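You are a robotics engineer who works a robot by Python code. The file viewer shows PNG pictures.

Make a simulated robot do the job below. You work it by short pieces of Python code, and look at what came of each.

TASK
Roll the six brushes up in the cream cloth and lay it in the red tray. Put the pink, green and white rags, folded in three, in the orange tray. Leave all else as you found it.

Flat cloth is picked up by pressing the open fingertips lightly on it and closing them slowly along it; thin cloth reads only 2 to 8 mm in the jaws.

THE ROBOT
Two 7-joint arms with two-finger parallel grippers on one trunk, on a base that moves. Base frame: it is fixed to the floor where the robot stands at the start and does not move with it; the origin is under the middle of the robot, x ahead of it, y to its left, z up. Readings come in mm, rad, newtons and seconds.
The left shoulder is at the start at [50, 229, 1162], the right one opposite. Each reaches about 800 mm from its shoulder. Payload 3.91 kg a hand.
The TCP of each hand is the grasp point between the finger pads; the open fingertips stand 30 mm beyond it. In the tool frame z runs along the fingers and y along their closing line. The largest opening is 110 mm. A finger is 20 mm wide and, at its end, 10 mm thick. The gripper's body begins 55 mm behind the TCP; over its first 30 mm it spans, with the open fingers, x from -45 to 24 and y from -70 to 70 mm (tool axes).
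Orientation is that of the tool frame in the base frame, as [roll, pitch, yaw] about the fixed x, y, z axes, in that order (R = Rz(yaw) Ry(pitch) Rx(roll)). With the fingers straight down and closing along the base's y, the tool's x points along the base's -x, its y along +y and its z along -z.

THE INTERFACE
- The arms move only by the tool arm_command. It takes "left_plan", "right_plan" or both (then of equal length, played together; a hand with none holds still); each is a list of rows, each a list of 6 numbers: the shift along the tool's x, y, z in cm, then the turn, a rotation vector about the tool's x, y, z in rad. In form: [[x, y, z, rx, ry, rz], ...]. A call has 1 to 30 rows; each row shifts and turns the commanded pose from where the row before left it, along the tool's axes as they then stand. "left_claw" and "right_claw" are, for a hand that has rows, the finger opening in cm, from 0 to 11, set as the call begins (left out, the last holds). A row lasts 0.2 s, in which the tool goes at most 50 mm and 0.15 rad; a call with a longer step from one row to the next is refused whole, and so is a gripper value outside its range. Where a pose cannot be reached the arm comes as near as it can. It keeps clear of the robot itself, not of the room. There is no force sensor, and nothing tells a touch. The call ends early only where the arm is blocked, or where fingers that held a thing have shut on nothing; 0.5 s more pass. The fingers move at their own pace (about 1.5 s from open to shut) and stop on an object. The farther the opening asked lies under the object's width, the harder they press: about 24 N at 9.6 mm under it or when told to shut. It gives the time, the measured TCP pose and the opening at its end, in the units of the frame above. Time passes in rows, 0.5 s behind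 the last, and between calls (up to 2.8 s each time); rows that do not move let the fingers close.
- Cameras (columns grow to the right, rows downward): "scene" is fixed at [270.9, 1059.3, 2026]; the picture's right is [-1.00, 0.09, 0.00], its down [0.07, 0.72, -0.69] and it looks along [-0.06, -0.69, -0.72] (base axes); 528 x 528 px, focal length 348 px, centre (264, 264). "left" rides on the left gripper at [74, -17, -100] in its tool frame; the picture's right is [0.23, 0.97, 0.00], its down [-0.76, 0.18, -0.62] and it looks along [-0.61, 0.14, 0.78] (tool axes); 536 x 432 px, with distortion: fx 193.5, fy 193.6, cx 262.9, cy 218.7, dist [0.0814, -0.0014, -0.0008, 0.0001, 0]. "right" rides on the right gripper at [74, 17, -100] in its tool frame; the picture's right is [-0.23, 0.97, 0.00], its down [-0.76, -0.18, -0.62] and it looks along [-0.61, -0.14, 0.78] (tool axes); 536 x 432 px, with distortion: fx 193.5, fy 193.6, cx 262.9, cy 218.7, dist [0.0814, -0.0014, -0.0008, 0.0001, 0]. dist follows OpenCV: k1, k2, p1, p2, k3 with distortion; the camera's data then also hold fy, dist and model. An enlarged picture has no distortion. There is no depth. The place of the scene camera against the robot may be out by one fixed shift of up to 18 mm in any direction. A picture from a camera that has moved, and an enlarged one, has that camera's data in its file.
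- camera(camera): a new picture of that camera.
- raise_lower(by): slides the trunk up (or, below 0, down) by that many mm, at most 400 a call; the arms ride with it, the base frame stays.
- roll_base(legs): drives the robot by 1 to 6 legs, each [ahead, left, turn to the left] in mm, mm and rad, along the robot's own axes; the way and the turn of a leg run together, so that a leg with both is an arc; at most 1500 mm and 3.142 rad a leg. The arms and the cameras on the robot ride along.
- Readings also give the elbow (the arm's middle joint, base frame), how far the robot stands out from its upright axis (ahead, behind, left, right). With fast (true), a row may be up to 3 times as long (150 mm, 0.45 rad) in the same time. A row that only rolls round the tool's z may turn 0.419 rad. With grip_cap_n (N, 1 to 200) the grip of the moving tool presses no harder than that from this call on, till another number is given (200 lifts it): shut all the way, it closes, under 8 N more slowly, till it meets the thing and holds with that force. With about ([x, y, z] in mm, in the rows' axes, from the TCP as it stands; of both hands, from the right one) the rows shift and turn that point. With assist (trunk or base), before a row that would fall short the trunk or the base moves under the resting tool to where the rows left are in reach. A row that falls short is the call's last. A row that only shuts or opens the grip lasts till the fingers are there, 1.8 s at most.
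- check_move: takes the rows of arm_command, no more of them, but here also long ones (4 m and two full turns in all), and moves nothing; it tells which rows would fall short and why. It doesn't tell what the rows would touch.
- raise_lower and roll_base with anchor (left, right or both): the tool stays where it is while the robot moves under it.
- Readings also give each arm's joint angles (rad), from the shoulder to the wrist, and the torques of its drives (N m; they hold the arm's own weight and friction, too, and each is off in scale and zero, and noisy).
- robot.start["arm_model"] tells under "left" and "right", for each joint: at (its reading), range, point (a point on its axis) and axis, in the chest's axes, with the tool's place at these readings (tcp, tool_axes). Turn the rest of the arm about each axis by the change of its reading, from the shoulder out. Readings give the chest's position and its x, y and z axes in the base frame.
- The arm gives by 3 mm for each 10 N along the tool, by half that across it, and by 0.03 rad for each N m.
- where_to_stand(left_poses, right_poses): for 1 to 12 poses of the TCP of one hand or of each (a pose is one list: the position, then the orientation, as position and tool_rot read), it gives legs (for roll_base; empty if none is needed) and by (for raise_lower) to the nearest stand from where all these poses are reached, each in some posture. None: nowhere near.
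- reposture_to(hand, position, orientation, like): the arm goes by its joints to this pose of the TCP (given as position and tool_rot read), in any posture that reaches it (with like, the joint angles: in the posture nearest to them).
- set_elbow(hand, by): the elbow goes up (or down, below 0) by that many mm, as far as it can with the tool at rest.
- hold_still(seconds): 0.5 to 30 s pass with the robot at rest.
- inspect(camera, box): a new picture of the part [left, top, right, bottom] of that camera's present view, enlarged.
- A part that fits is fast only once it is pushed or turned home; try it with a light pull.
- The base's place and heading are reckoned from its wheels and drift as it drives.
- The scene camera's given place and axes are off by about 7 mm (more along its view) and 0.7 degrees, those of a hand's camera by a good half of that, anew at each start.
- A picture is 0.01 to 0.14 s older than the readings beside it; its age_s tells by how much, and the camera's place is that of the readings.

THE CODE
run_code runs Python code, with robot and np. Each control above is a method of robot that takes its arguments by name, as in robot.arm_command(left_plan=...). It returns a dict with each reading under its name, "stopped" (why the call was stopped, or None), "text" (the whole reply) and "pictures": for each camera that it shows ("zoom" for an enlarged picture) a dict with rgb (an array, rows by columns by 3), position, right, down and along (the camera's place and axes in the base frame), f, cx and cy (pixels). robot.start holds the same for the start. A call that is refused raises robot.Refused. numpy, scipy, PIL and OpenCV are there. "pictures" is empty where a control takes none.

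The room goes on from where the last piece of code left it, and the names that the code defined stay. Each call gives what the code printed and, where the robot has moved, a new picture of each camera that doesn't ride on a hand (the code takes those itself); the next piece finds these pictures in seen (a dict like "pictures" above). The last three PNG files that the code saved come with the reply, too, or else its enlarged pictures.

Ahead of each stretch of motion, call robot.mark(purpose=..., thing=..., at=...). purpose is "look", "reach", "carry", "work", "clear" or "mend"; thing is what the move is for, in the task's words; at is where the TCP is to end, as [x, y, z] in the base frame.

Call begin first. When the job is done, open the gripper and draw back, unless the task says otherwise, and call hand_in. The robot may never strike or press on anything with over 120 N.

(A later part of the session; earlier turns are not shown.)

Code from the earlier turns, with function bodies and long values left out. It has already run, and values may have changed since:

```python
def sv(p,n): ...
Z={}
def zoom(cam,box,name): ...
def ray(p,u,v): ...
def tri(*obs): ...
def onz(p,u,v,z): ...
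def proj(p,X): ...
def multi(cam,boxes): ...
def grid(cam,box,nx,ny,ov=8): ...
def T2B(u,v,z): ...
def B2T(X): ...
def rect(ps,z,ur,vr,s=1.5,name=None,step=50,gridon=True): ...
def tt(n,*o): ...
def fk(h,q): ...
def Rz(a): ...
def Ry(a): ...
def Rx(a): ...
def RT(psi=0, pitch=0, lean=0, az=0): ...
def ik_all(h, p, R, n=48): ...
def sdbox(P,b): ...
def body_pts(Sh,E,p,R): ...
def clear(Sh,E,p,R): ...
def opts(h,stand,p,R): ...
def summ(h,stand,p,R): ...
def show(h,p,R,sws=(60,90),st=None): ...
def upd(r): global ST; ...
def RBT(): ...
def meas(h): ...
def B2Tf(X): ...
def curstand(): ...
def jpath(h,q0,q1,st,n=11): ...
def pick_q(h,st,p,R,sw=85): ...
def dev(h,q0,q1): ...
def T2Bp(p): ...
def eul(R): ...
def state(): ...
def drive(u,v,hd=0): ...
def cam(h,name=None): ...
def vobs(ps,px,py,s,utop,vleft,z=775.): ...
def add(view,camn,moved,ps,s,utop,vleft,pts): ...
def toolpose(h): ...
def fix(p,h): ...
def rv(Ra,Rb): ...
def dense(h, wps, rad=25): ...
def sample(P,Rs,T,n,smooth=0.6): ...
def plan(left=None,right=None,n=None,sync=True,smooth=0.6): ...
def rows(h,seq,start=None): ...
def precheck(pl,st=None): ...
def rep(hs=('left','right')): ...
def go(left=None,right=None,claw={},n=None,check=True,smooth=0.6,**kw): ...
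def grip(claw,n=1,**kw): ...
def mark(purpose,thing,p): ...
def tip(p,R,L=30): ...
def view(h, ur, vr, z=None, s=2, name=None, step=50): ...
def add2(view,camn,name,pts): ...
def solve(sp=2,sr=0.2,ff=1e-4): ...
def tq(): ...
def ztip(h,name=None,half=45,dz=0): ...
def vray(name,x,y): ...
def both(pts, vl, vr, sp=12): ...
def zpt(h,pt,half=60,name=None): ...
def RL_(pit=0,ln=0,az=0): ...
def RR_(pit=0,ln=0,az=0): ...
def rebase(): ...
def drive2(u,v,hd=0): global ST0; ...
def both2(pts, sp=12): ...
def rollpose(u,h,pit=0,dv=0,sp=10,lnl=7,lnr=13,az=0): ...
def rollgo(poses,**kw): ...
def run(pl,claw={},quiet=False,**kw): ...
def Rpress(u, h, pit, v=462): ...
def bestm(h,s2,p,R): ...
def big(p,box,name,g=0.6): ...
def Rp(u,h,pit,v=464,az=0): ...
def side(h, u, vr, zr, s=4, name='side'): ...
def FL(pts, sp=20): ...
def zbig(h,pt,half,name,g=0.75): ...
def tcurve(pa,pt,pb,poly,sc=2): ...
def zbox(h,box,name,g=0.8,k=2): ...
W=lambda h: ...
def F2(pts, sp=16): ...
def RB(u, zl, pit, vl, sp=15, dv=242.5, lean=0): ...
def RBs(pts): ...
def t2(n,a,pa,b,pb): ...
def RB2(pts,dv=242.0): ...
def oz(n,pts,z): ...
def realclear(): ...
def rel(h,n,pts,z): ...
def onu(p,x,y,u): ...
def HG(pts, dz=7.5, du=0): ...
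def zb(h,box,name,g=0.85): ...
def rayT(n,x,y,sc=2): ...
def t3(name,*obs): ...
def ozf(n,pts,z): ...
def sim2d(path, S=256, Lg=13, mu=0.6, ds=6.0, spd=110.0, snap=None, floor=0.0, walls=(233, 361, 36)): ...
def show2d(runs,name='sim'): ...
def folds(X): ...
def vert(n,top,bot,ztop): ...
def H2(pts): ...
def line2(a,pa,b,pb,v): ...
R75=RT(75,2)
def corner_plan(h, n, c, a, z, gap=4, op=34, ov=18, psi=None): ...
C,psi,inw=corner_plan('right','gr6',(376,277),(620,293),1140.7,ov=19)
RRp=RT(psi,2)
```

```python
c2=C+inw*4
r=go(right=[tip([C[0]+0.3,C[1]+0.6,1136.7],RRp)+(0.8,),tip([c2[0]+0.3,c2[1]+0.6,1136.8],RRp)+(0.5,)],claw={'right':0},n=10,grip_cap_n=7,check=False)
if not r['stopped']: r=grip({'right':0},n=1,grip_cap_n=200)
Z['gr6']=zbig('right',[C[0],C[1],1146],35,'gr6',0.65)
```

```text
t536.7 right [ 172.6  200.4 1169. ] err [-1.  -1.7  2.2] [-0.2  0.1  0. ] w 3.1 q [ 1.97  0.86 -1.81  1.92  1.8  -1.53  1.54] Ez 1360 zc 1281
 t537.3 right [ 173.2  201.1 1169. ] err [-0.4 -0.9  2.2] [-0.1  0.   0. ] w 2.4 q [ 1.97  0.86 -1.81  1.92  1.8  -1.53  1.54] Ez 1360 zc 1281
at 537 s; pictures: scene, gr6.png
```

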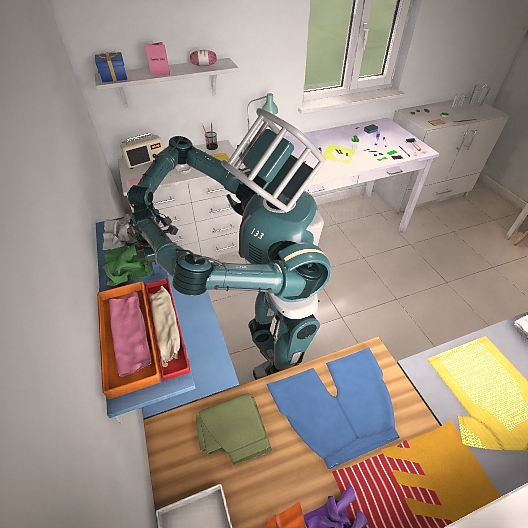

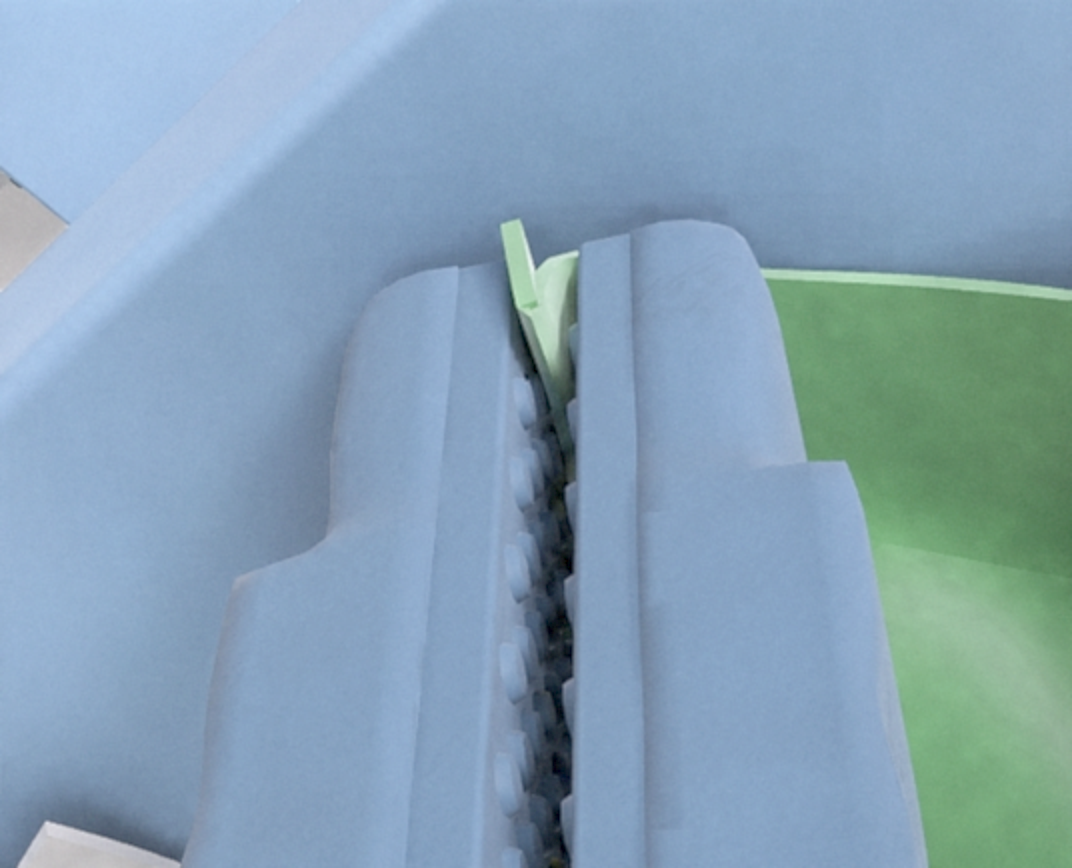

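```python
mark('carry','green rag',[180,420,1455])
pl=HG([(188,272,1165,142,5,12),(200,278,1260,165,12,28),(205,285,1360,195,20,30),(195,315,1430,208,25,26)],dz=5)
r=go(**pl)
tq()
zb('left',[0,0,340,274],'hl');zb('right',[196,0,536,274],'hr',0.75);zbig('scene',[205,320,1330],55,'hs')
```

```text
left 18 rows; min clearance (42, 'orange', 0, 110) min margin 0.20 end q [ 2.36  0.19 -1.49  1.28  1.87 -1.81  1.14]
right 18 rows; min clearance (80, 'shelf', 0, 100) min margin 0.23 end q [ 2.5   0.66 -1.69  1.51  1.95 -1.78  0.86]
 t541.9 left [ 182.9  416.  1456.3] err [ 0.6 -3.  -0.9] [ 0.2  0.4 -0.2] w 2.7 q [ 2.41  0.18 -1.57  1.27  1.93 -1.76  1.12] Ez 1511 zc 1282
 t541.9 right [ 182.2  210.8 1461.8] err [-0.1 -0.2 -0.4] [0.  0.  0.1] w 2.4 q [ 2.42  0.67 -1.57  1.52  1.89 -1.84  0.89] Ez 1473 zc 1282
  tq {'left': [10.15, 3.55, 4.22, -3.99, -0.34, -0.08, -0.09], 'right': [12.7, -2.8, 3.14, -4.18, -0.27, 0.17, 0.05]}
at 543 s; pictures: scene, hl.png, hr.png, hs.png
```

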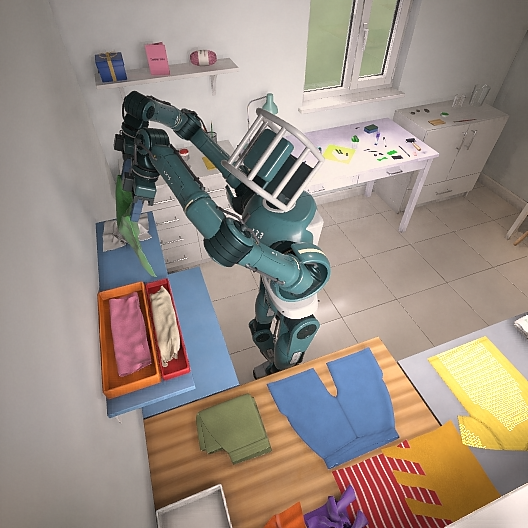

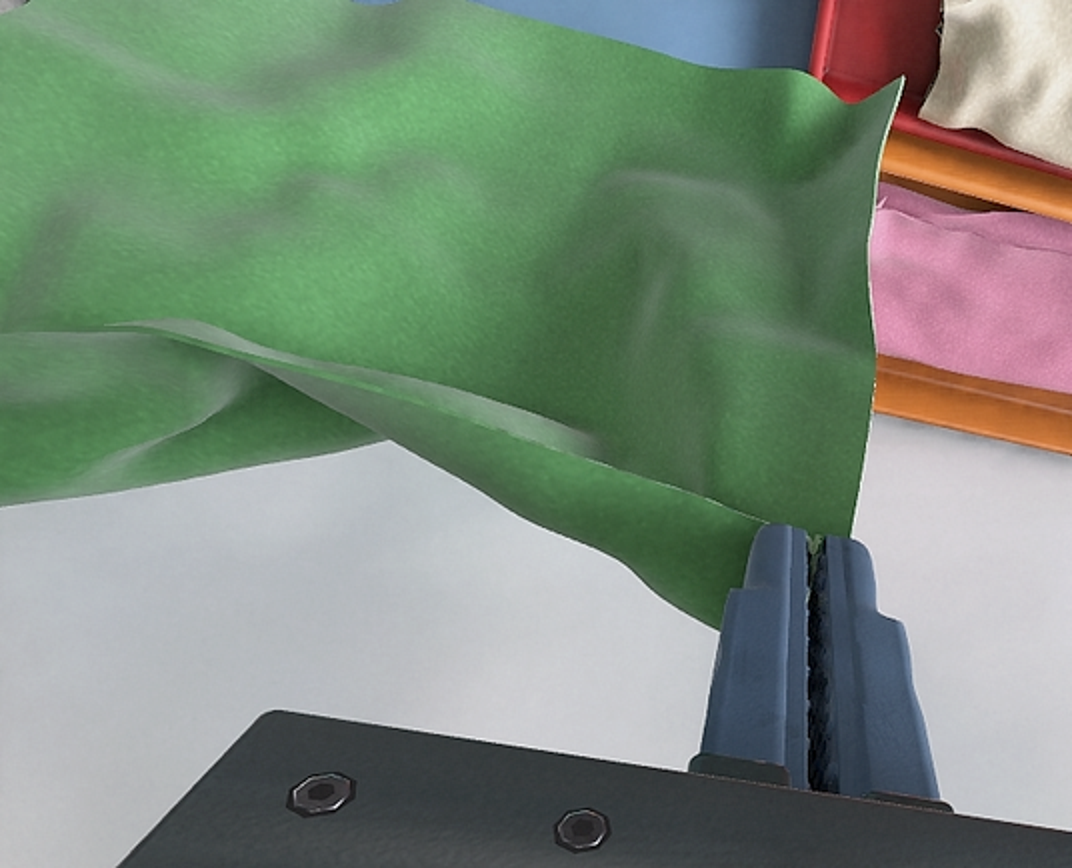

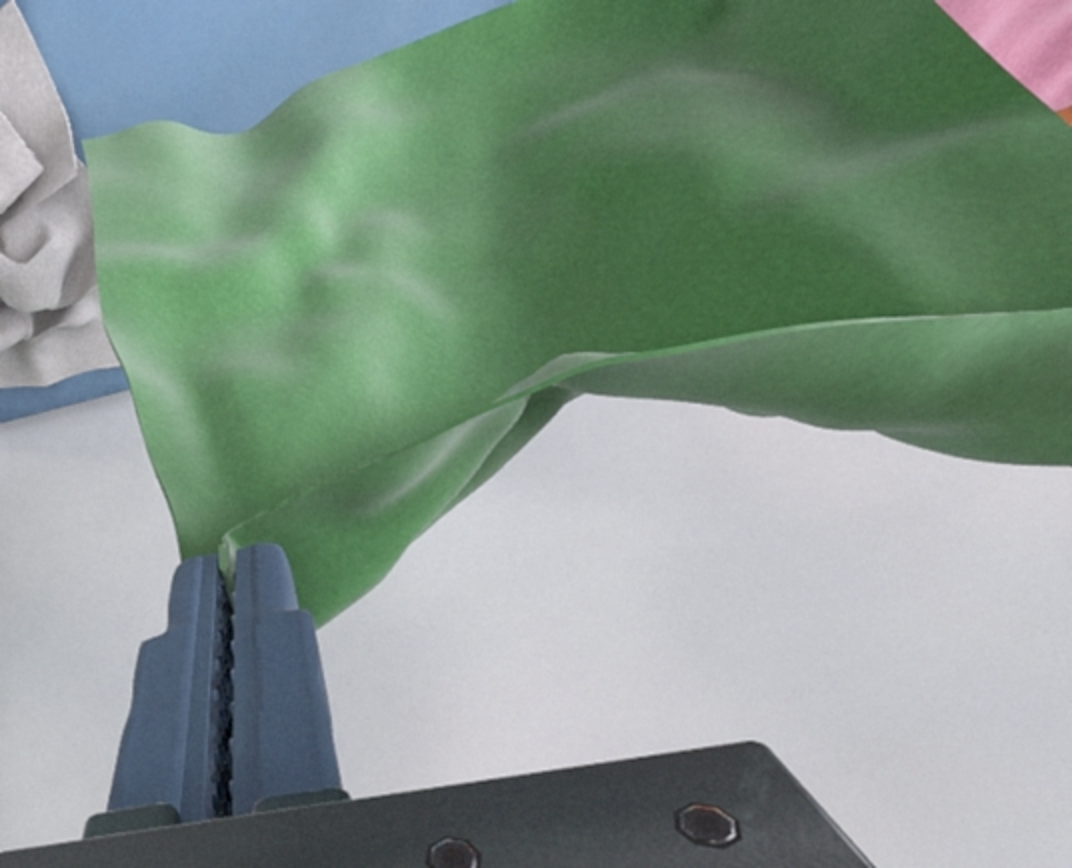

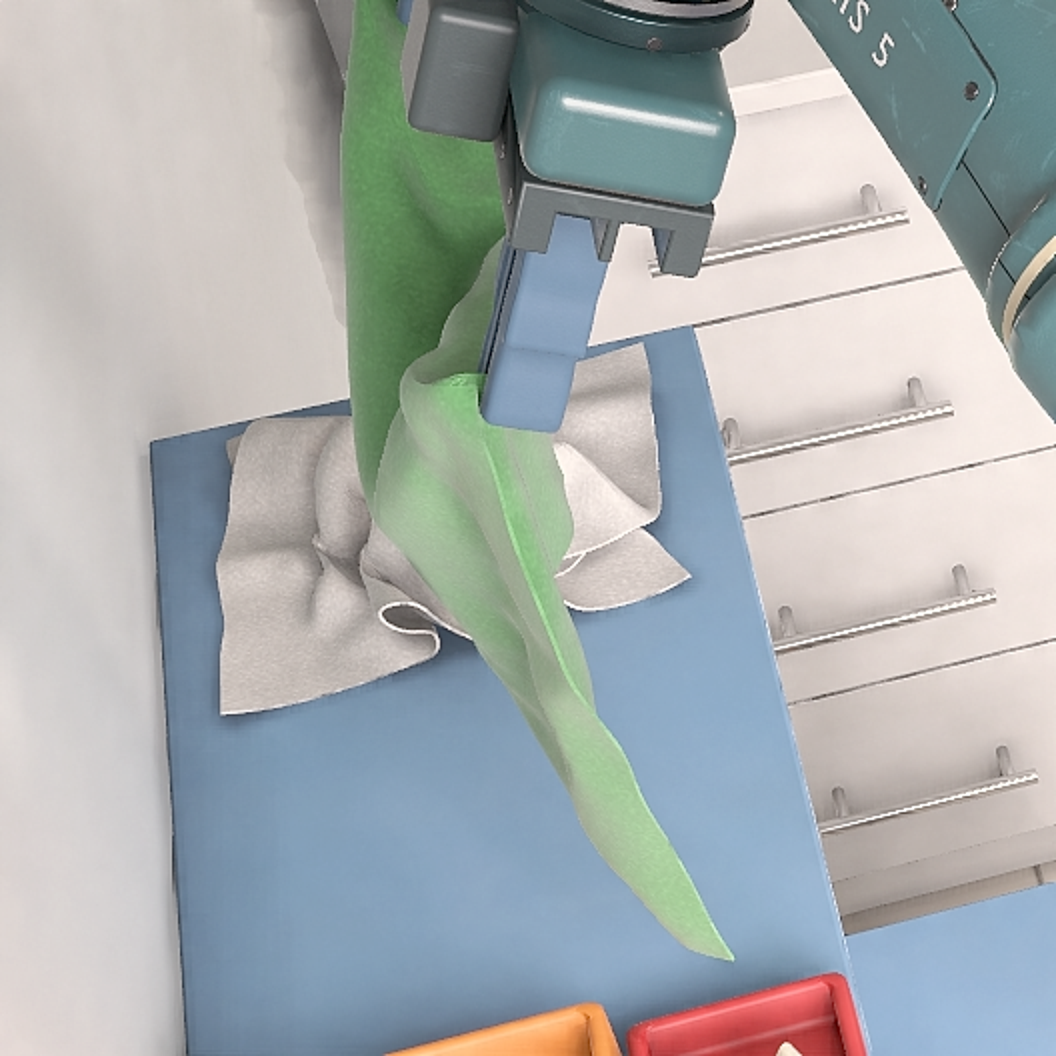

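```python
t3('BL',('hl','l',903,76),('hs','s',734,960))
mark('carry','green rag',[265,672,1450])
r=go(**HG([(235,450,1432,220,27,30),(278,559,1424,229,30,24)],dz=7))
tq()
zb('left',[0,0,340,274],'hl');zb('right',[196,0,536,274],'hr',0.75);zbig('scene',[290,570,1290],75,'hs')
```

```text
BL [ 184.9  432.4 1212.2] [4.7, 4.7]
left 10 rows; min clearance (98, 'wall', 9, 95) min margin 0.19 end q [ 2.43  0.73 -1.78  1.34  1.81 -1.64  0.6 ]
right 10 rows; min clearance (98, 'wall', 9, 115) min margin 0.21 end q [ 2.32 -0.07 -1.6   0.85  1.77 -1.69  0.93]
 t546.4 left [ 264.3  670.6 1449.1] err [ 1.3 -2.9 -0.9] [ 0.2  0.3 -0.2] w 2.7 q [ 2.35  0.72 -1.66  1.33  1.74 -1.7   0.61] Ez 1452 zc 1281
 t546.4 right [ 262.6  446.  1456. ] err [-0.4  1.5 -1. ] [-0.1  0.1 -0. ] w 2.4 q [ 2.32 -0.08 -1.59  0.84  1.76 -1.69  0.93] Ez 1490 zc 1281
  tq {'left': [10.29, -2.29, 5.02, -2.54, -0.4, 0.26, -0.1], 'right': [15.1, 3.03, 2.27, -3.92, -0.4, 0.35, 0.03]}
at 547 s; pictures: scene, hl.png, hr.png, hs.png
```

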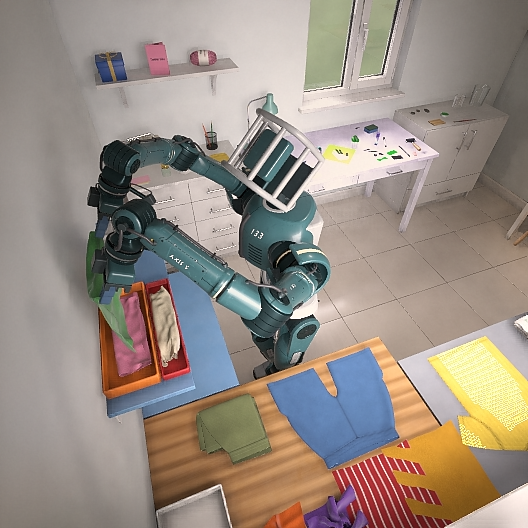

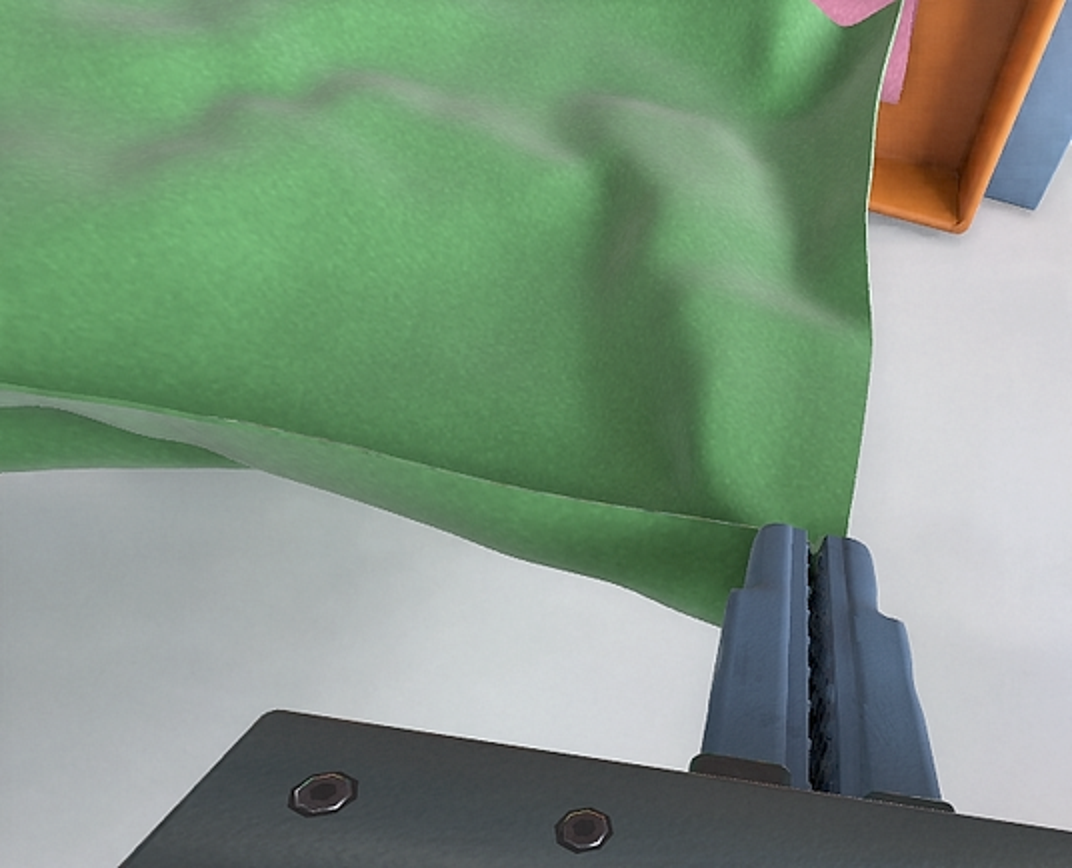

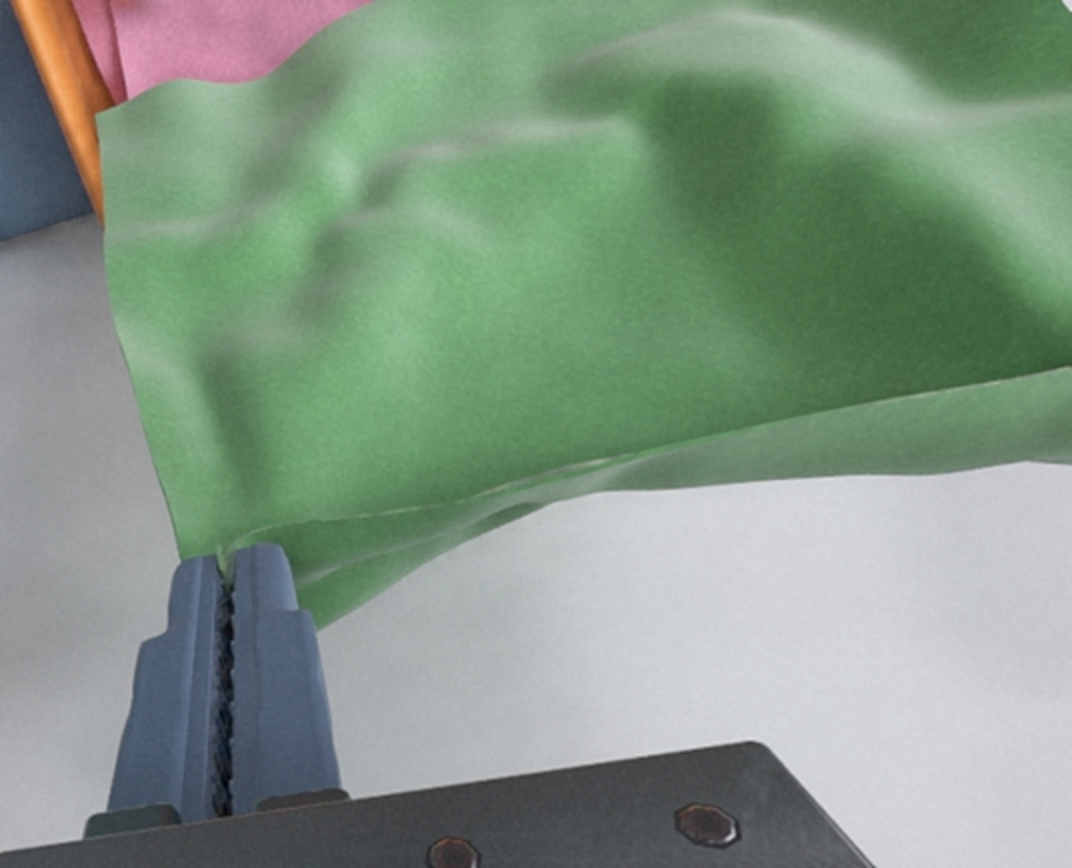

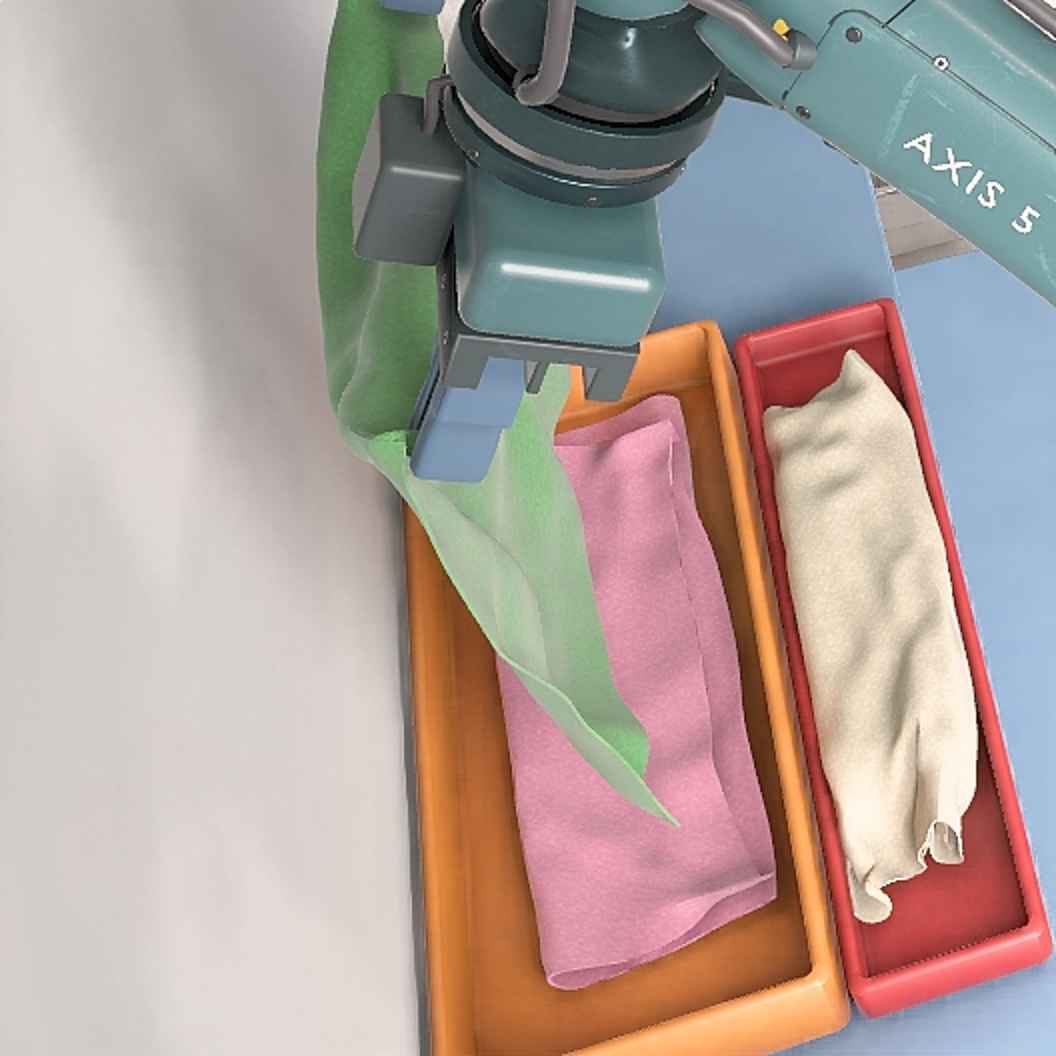

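```python
for z in (1212,1222):
    ozf('hs',[(680,826),(645,780),(648,735),(620,700),(598,620),(580,520),(555,440),(570,370)],z)
ozf('hr',[(96,115),(180,79),(260,80),(370,0)],1210)
t3('notch',('hl','l',848,26),('hs','s',645,780))
```

```text
hs (680, 826) [ 266.   660.9 1212. ]
hs (645, 780) [ 276.2  636.8 1212. ]
hs (648, 735) [ 273.3  617.4 1212. ]
hs (620, 700) [ 281.9  598.  1212. ]
hs (598, 620) [ 286.7  557.4 1212. ]
hs (580, 520) [ 289.5  504.9 1212. ]
hs (555, 440) [ 296.1  458.8 1212. ]
hs (570, 370) [ 287.2  421.6 1212. ]
hs (680, 826) [ 264.1  667.5 1222. ]
hs (645, 780) [ 274.2  643.7 1222. ]
hs (648, 735) [ 271.3  624.6 1222. ]
hs (620, 700) [ 279.8  605.4 1222. ]
hs (598, 620) [ 284.6  565.3 1222. ]
hs (580, 520) [ 287.4  513.5 1222. ]
hs (555, 440) [ 293.8  467.9 1222. ]
hs (570, 370) [ 285.1  431.1 1222. ]
hr (96, 115) [ 292.4  411.2 1210. ]
hr (180, 79) [ 289.6  445.  1210. ]
hr (260, 80) [ 297.3  473.7 1210. ]
hr (370, 0) [ 284.5  514.4 1210. ]
notch [ 274.1  663.1 1221.3] [3.1, 3.1]
at 547 s; pictures: none, as the robot has not moved
```

```python
mark('work','green rag',[333,671,1377])
VC=559
r=go(**H2([(318,1400,308,1402,226,32,12),(346,1372,332,1378,226,33,10),(348,1353,334,1361,226,33,6)]))
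tq()
Z['tl3']=zbig('left',[320,660,1160],85,'tl3',0.8)
Z['tr3']=zbig('right',[320,450,1170],85,'tr3',0.7)
zbig('scene',[310,560,1220],70,'hs')
```

```text
left 11 rows; min clearance (30, 'wall', 10, 90) min margin 0.34 end q [ 2.14  0.73 -1.64  1.32  1.6  -1.49  0.56]
right 11 rows; min clearance (44, 'wall', 10, 115) min margin 0.30 end q [ 2.2  -0.08 -1.69  0.86  1.68 -1.53  0.96]
 t550.7 left [ 333.1  668.6 1376.9] err [ 1.4 -3.8 -1.3] [ 0.2  0.6 -0.2] w 2.7 q [ 2.18  0.71 -1.7   1.31  1.64 -1.47  0.55] Ez 1420 zc 1281
 t550.7 right [ 316.8  447.1 1392.3] err [-0.8  0.2 -1.4] [-0.2  0.1  0.1] w 2.4 q [ 2.2  -0.08 -1.69  0.86  1.68 -1.53  0.96] Ez 1460 zc 1281
  tq {'left': [12.02, -2.71, 5.95, -1.92, -0.33, 0.31, -0.04], 'right': [17.93, 3.07, 2.5, -4.25, -0.4, 0.3, 0.0]}
at 551 s; pictures: scene, tl3.png, tr3.png, hs.png
```

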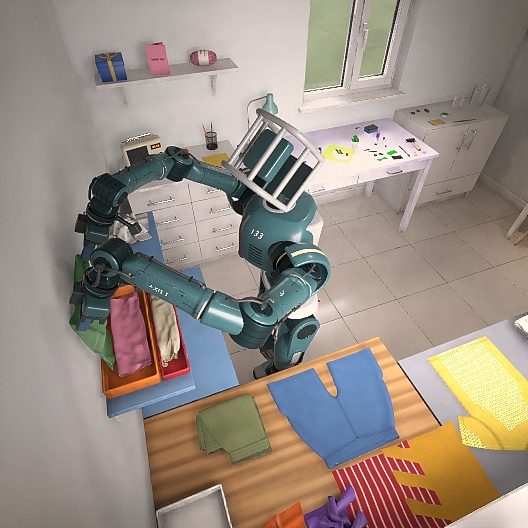

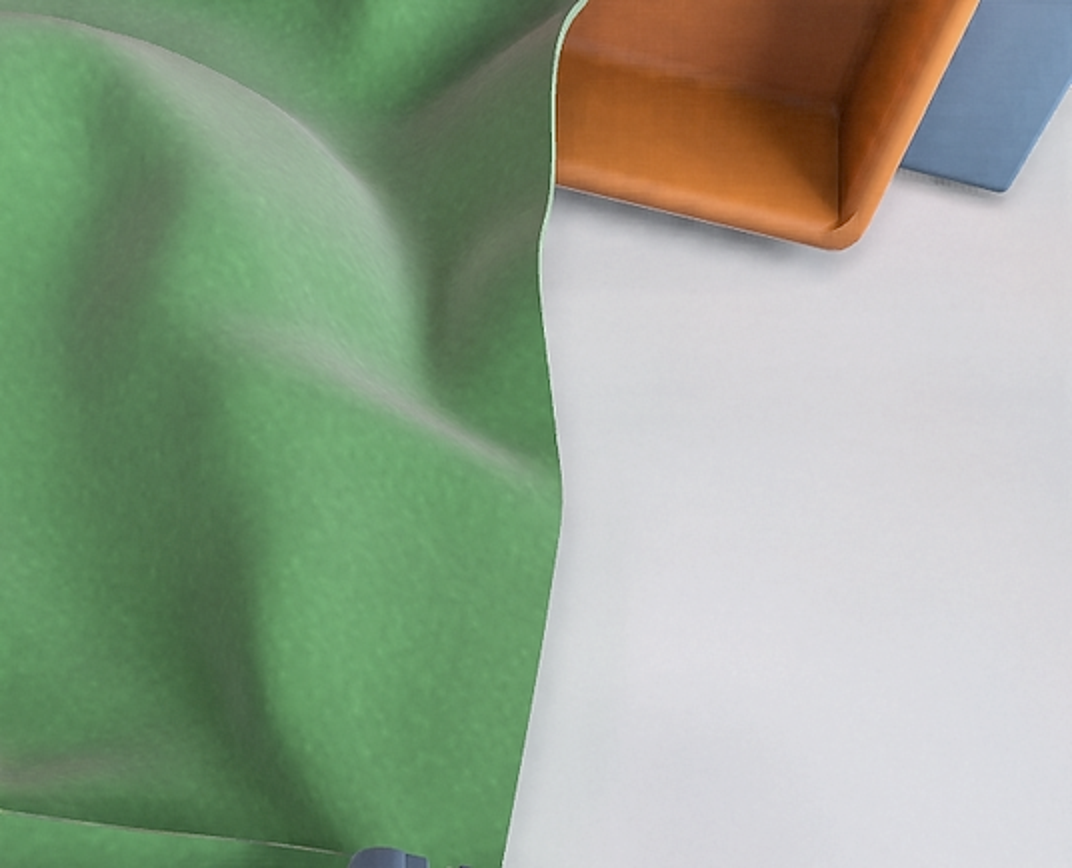

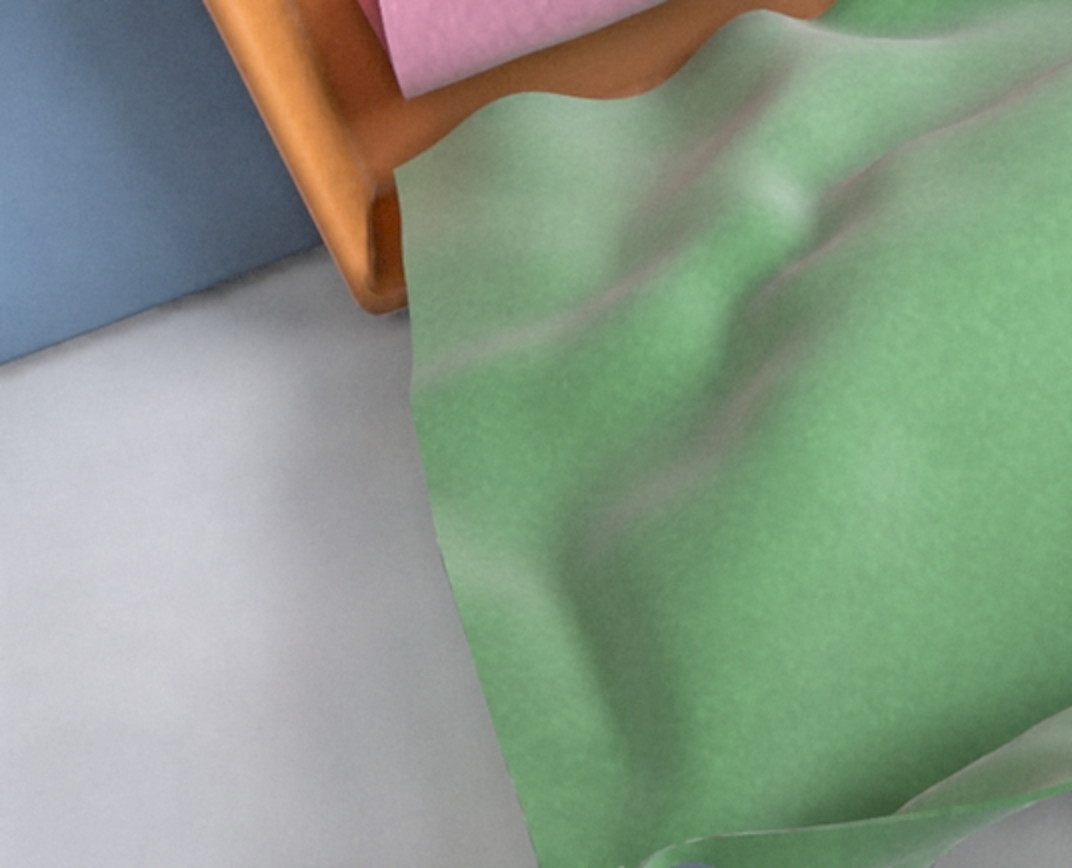

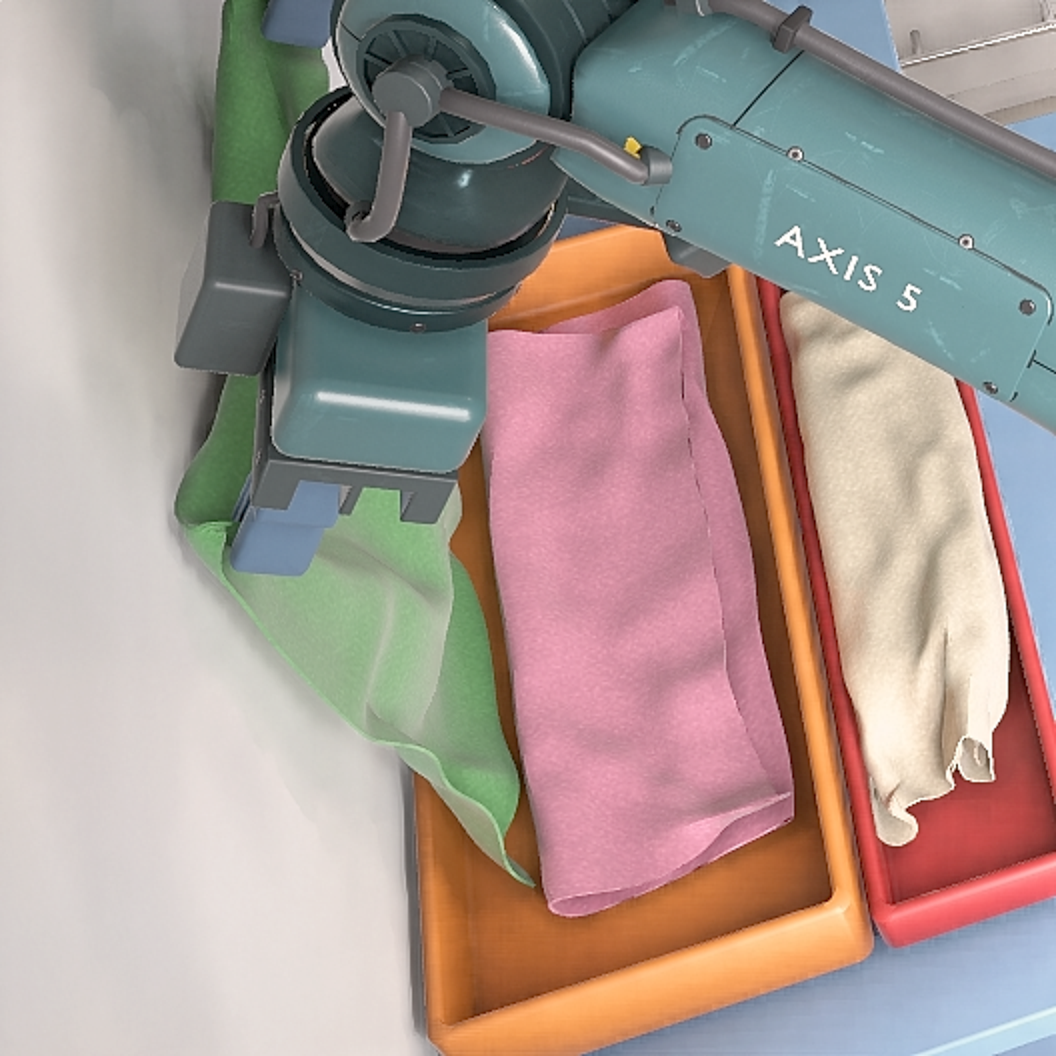

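```python
r=go(**H2([(305,1353,296,1357,226,30,9),(255,1325,250,1327,226,26,10)]),smooth=0.5)
Z['tl3']=zbig('left',[310,660,1155],85,'tl3',0.8)
Z['tr3']=zbig('right',[310,460,1165],85,'tr3',0.7)
zbig('scene',[310,560,1190],65,'hs')
```

```text
left 11 rows; min clearance (38, 'wall', 0, 95) min margin 0.45 end q [ 2.33  0.89 -1.8   1.67  1.76 -1.55  0.74]
right 11 rows; min clearance (51, 'wall', 0, 115) min margin 0.33 end q [ 2.23  0.06 -1.64  1.26  1.78 -1.58  1.2 ]
 t553.7 left [ 242.7  668.9 1351.5] err [ 0.8 -3.2 -0.5] [ 0.2  0.4 -0.1] w 2.7 q [ 2.25  0.89 -1.7   1.66  1.72 -1.61  0.75] Ez 1410 zc 1280
 t553.7 right [ 236.   445.8 1360.7] err [-0.9 -0.4 -0.8] [-0.  -0.1 -0.1] w 2.4 q [ 2.23  0.07 -1.64  1.27  1.78 -1.58  1.2 ] Ez 1469 zc 1280
at 554 s; pictures: scene, tl3.png, tr3.png, hs.png
```

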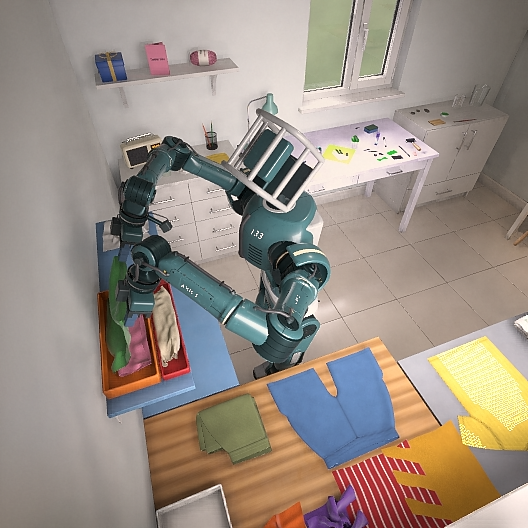

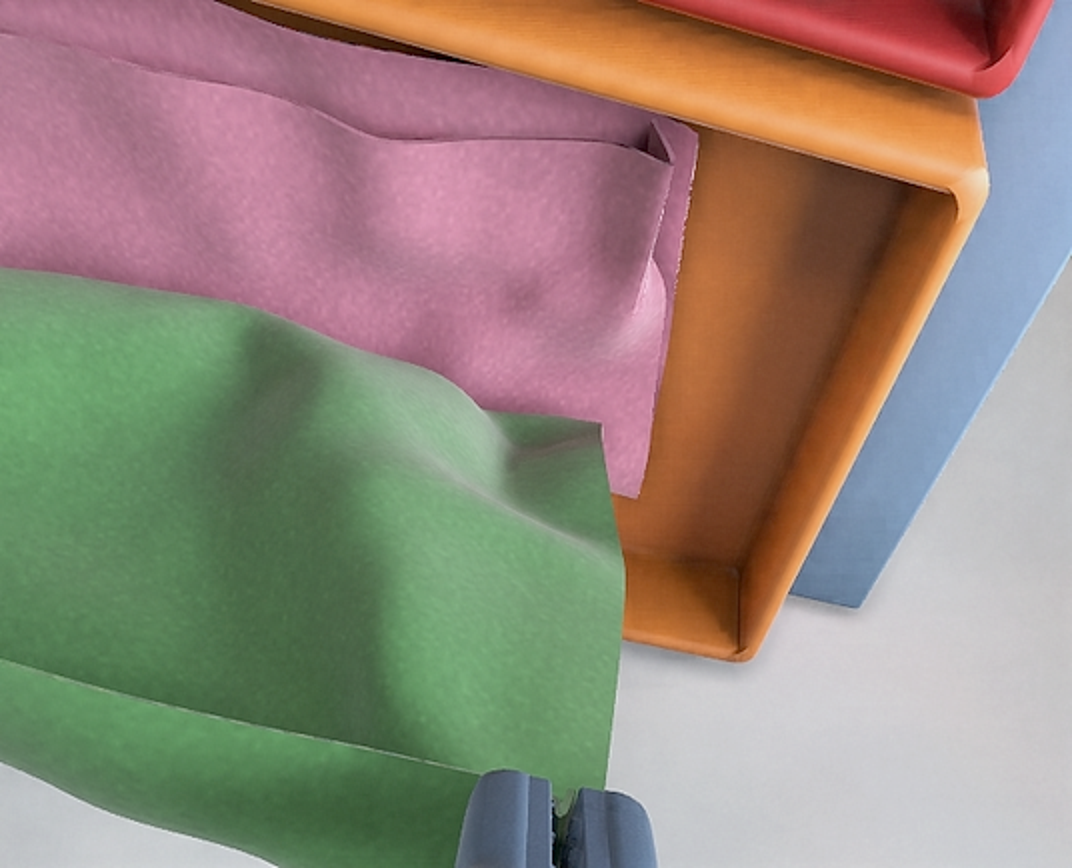

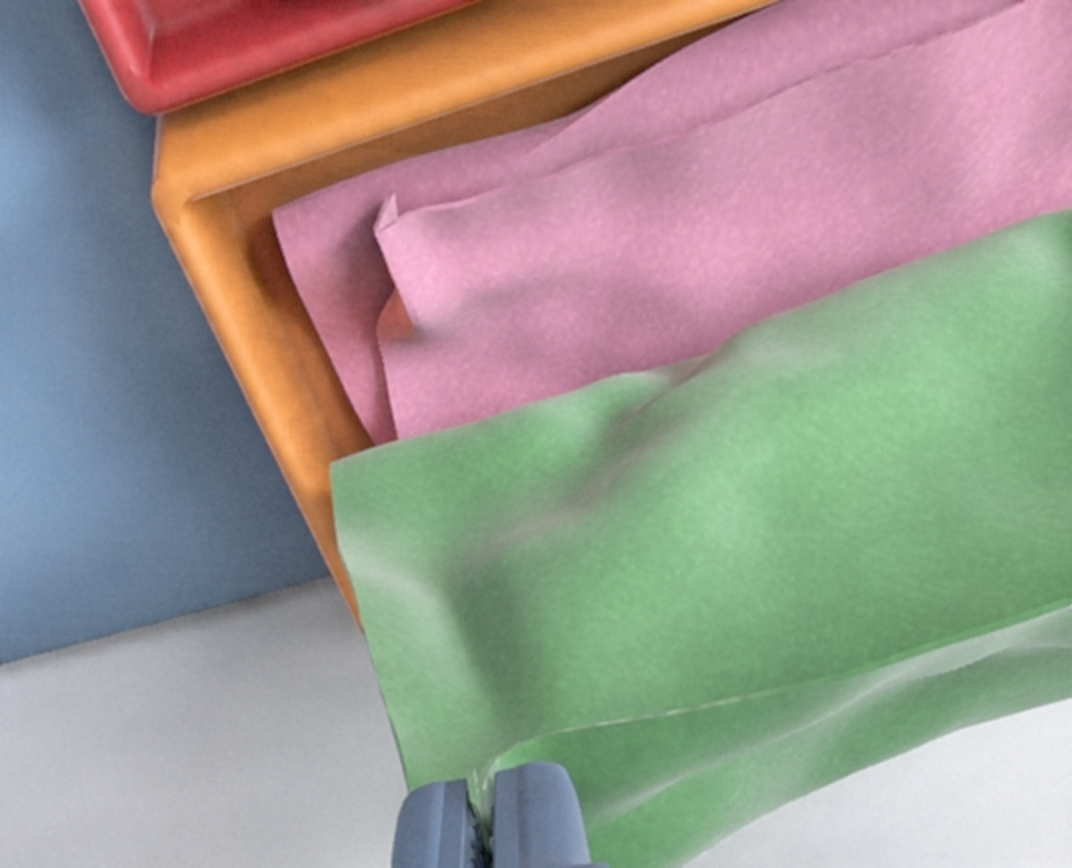

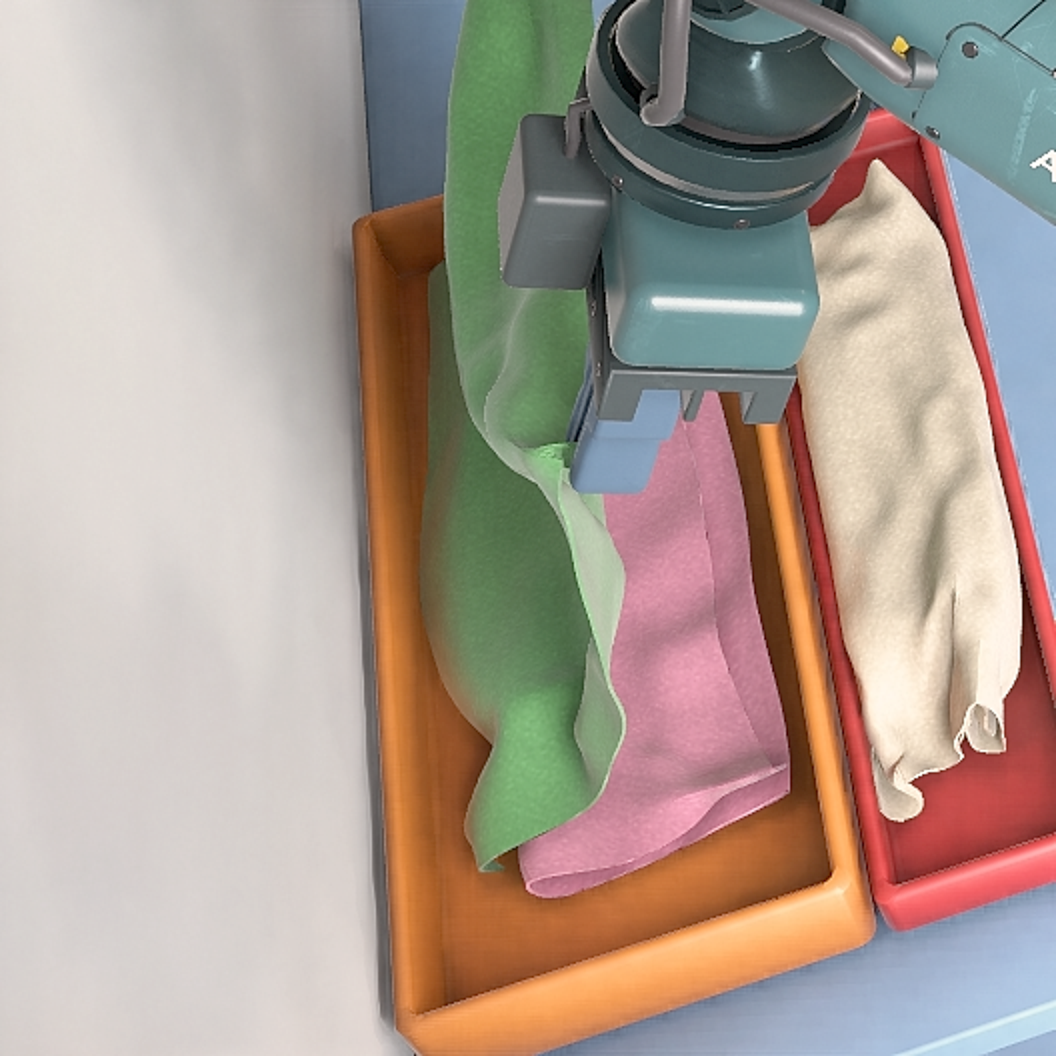

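```python
r=go(**H2([(212,1322,208,1324,226,24,9)]))
Z['tl3']=zbig('left',[310,660,1155],85,'tl3',0.8)
Z['tr3']=zbig('right',[310,460,1165],85,'tr3',0.7)
zbig('scene',[310,560,1190],65,'hs')
```

```text
left 5 rows; min clearance (121, 'wall', 0, 90) min margin 0.35 end q [ 2.3   0.97 -1.69  1.8   1.77 -1.66  0.82]
right 5 rows; min clearance (126, 'wall', 0, 115) min margin 0.39 end q [ 2.25  0.1  -1.6   1.4   1.83 -1.62  1.3 ]
 t555.5 left [ 200.8  669.2 1349. ] err [ 1.  -3.  -0.4] [ 0.3  0.2 -0.3] w 2.7 q [ 2.28  0.96 -1.67  1.8   1.77 -1.67  0.82] Ez 1405 zc 1281
 t555.5 right [ 194.9  445.8 1357.9] err [-0.9 -0.3 -1. ] [0.1 0.1 0.1] w 2.4 q [ 2.27  0.11 -1.62  1.41  1.84 -1.6   1.3 ] Ez 1479 zc 1281
at 556 s; pictures: scene, tl3.png, tr3.png, hs.png
```

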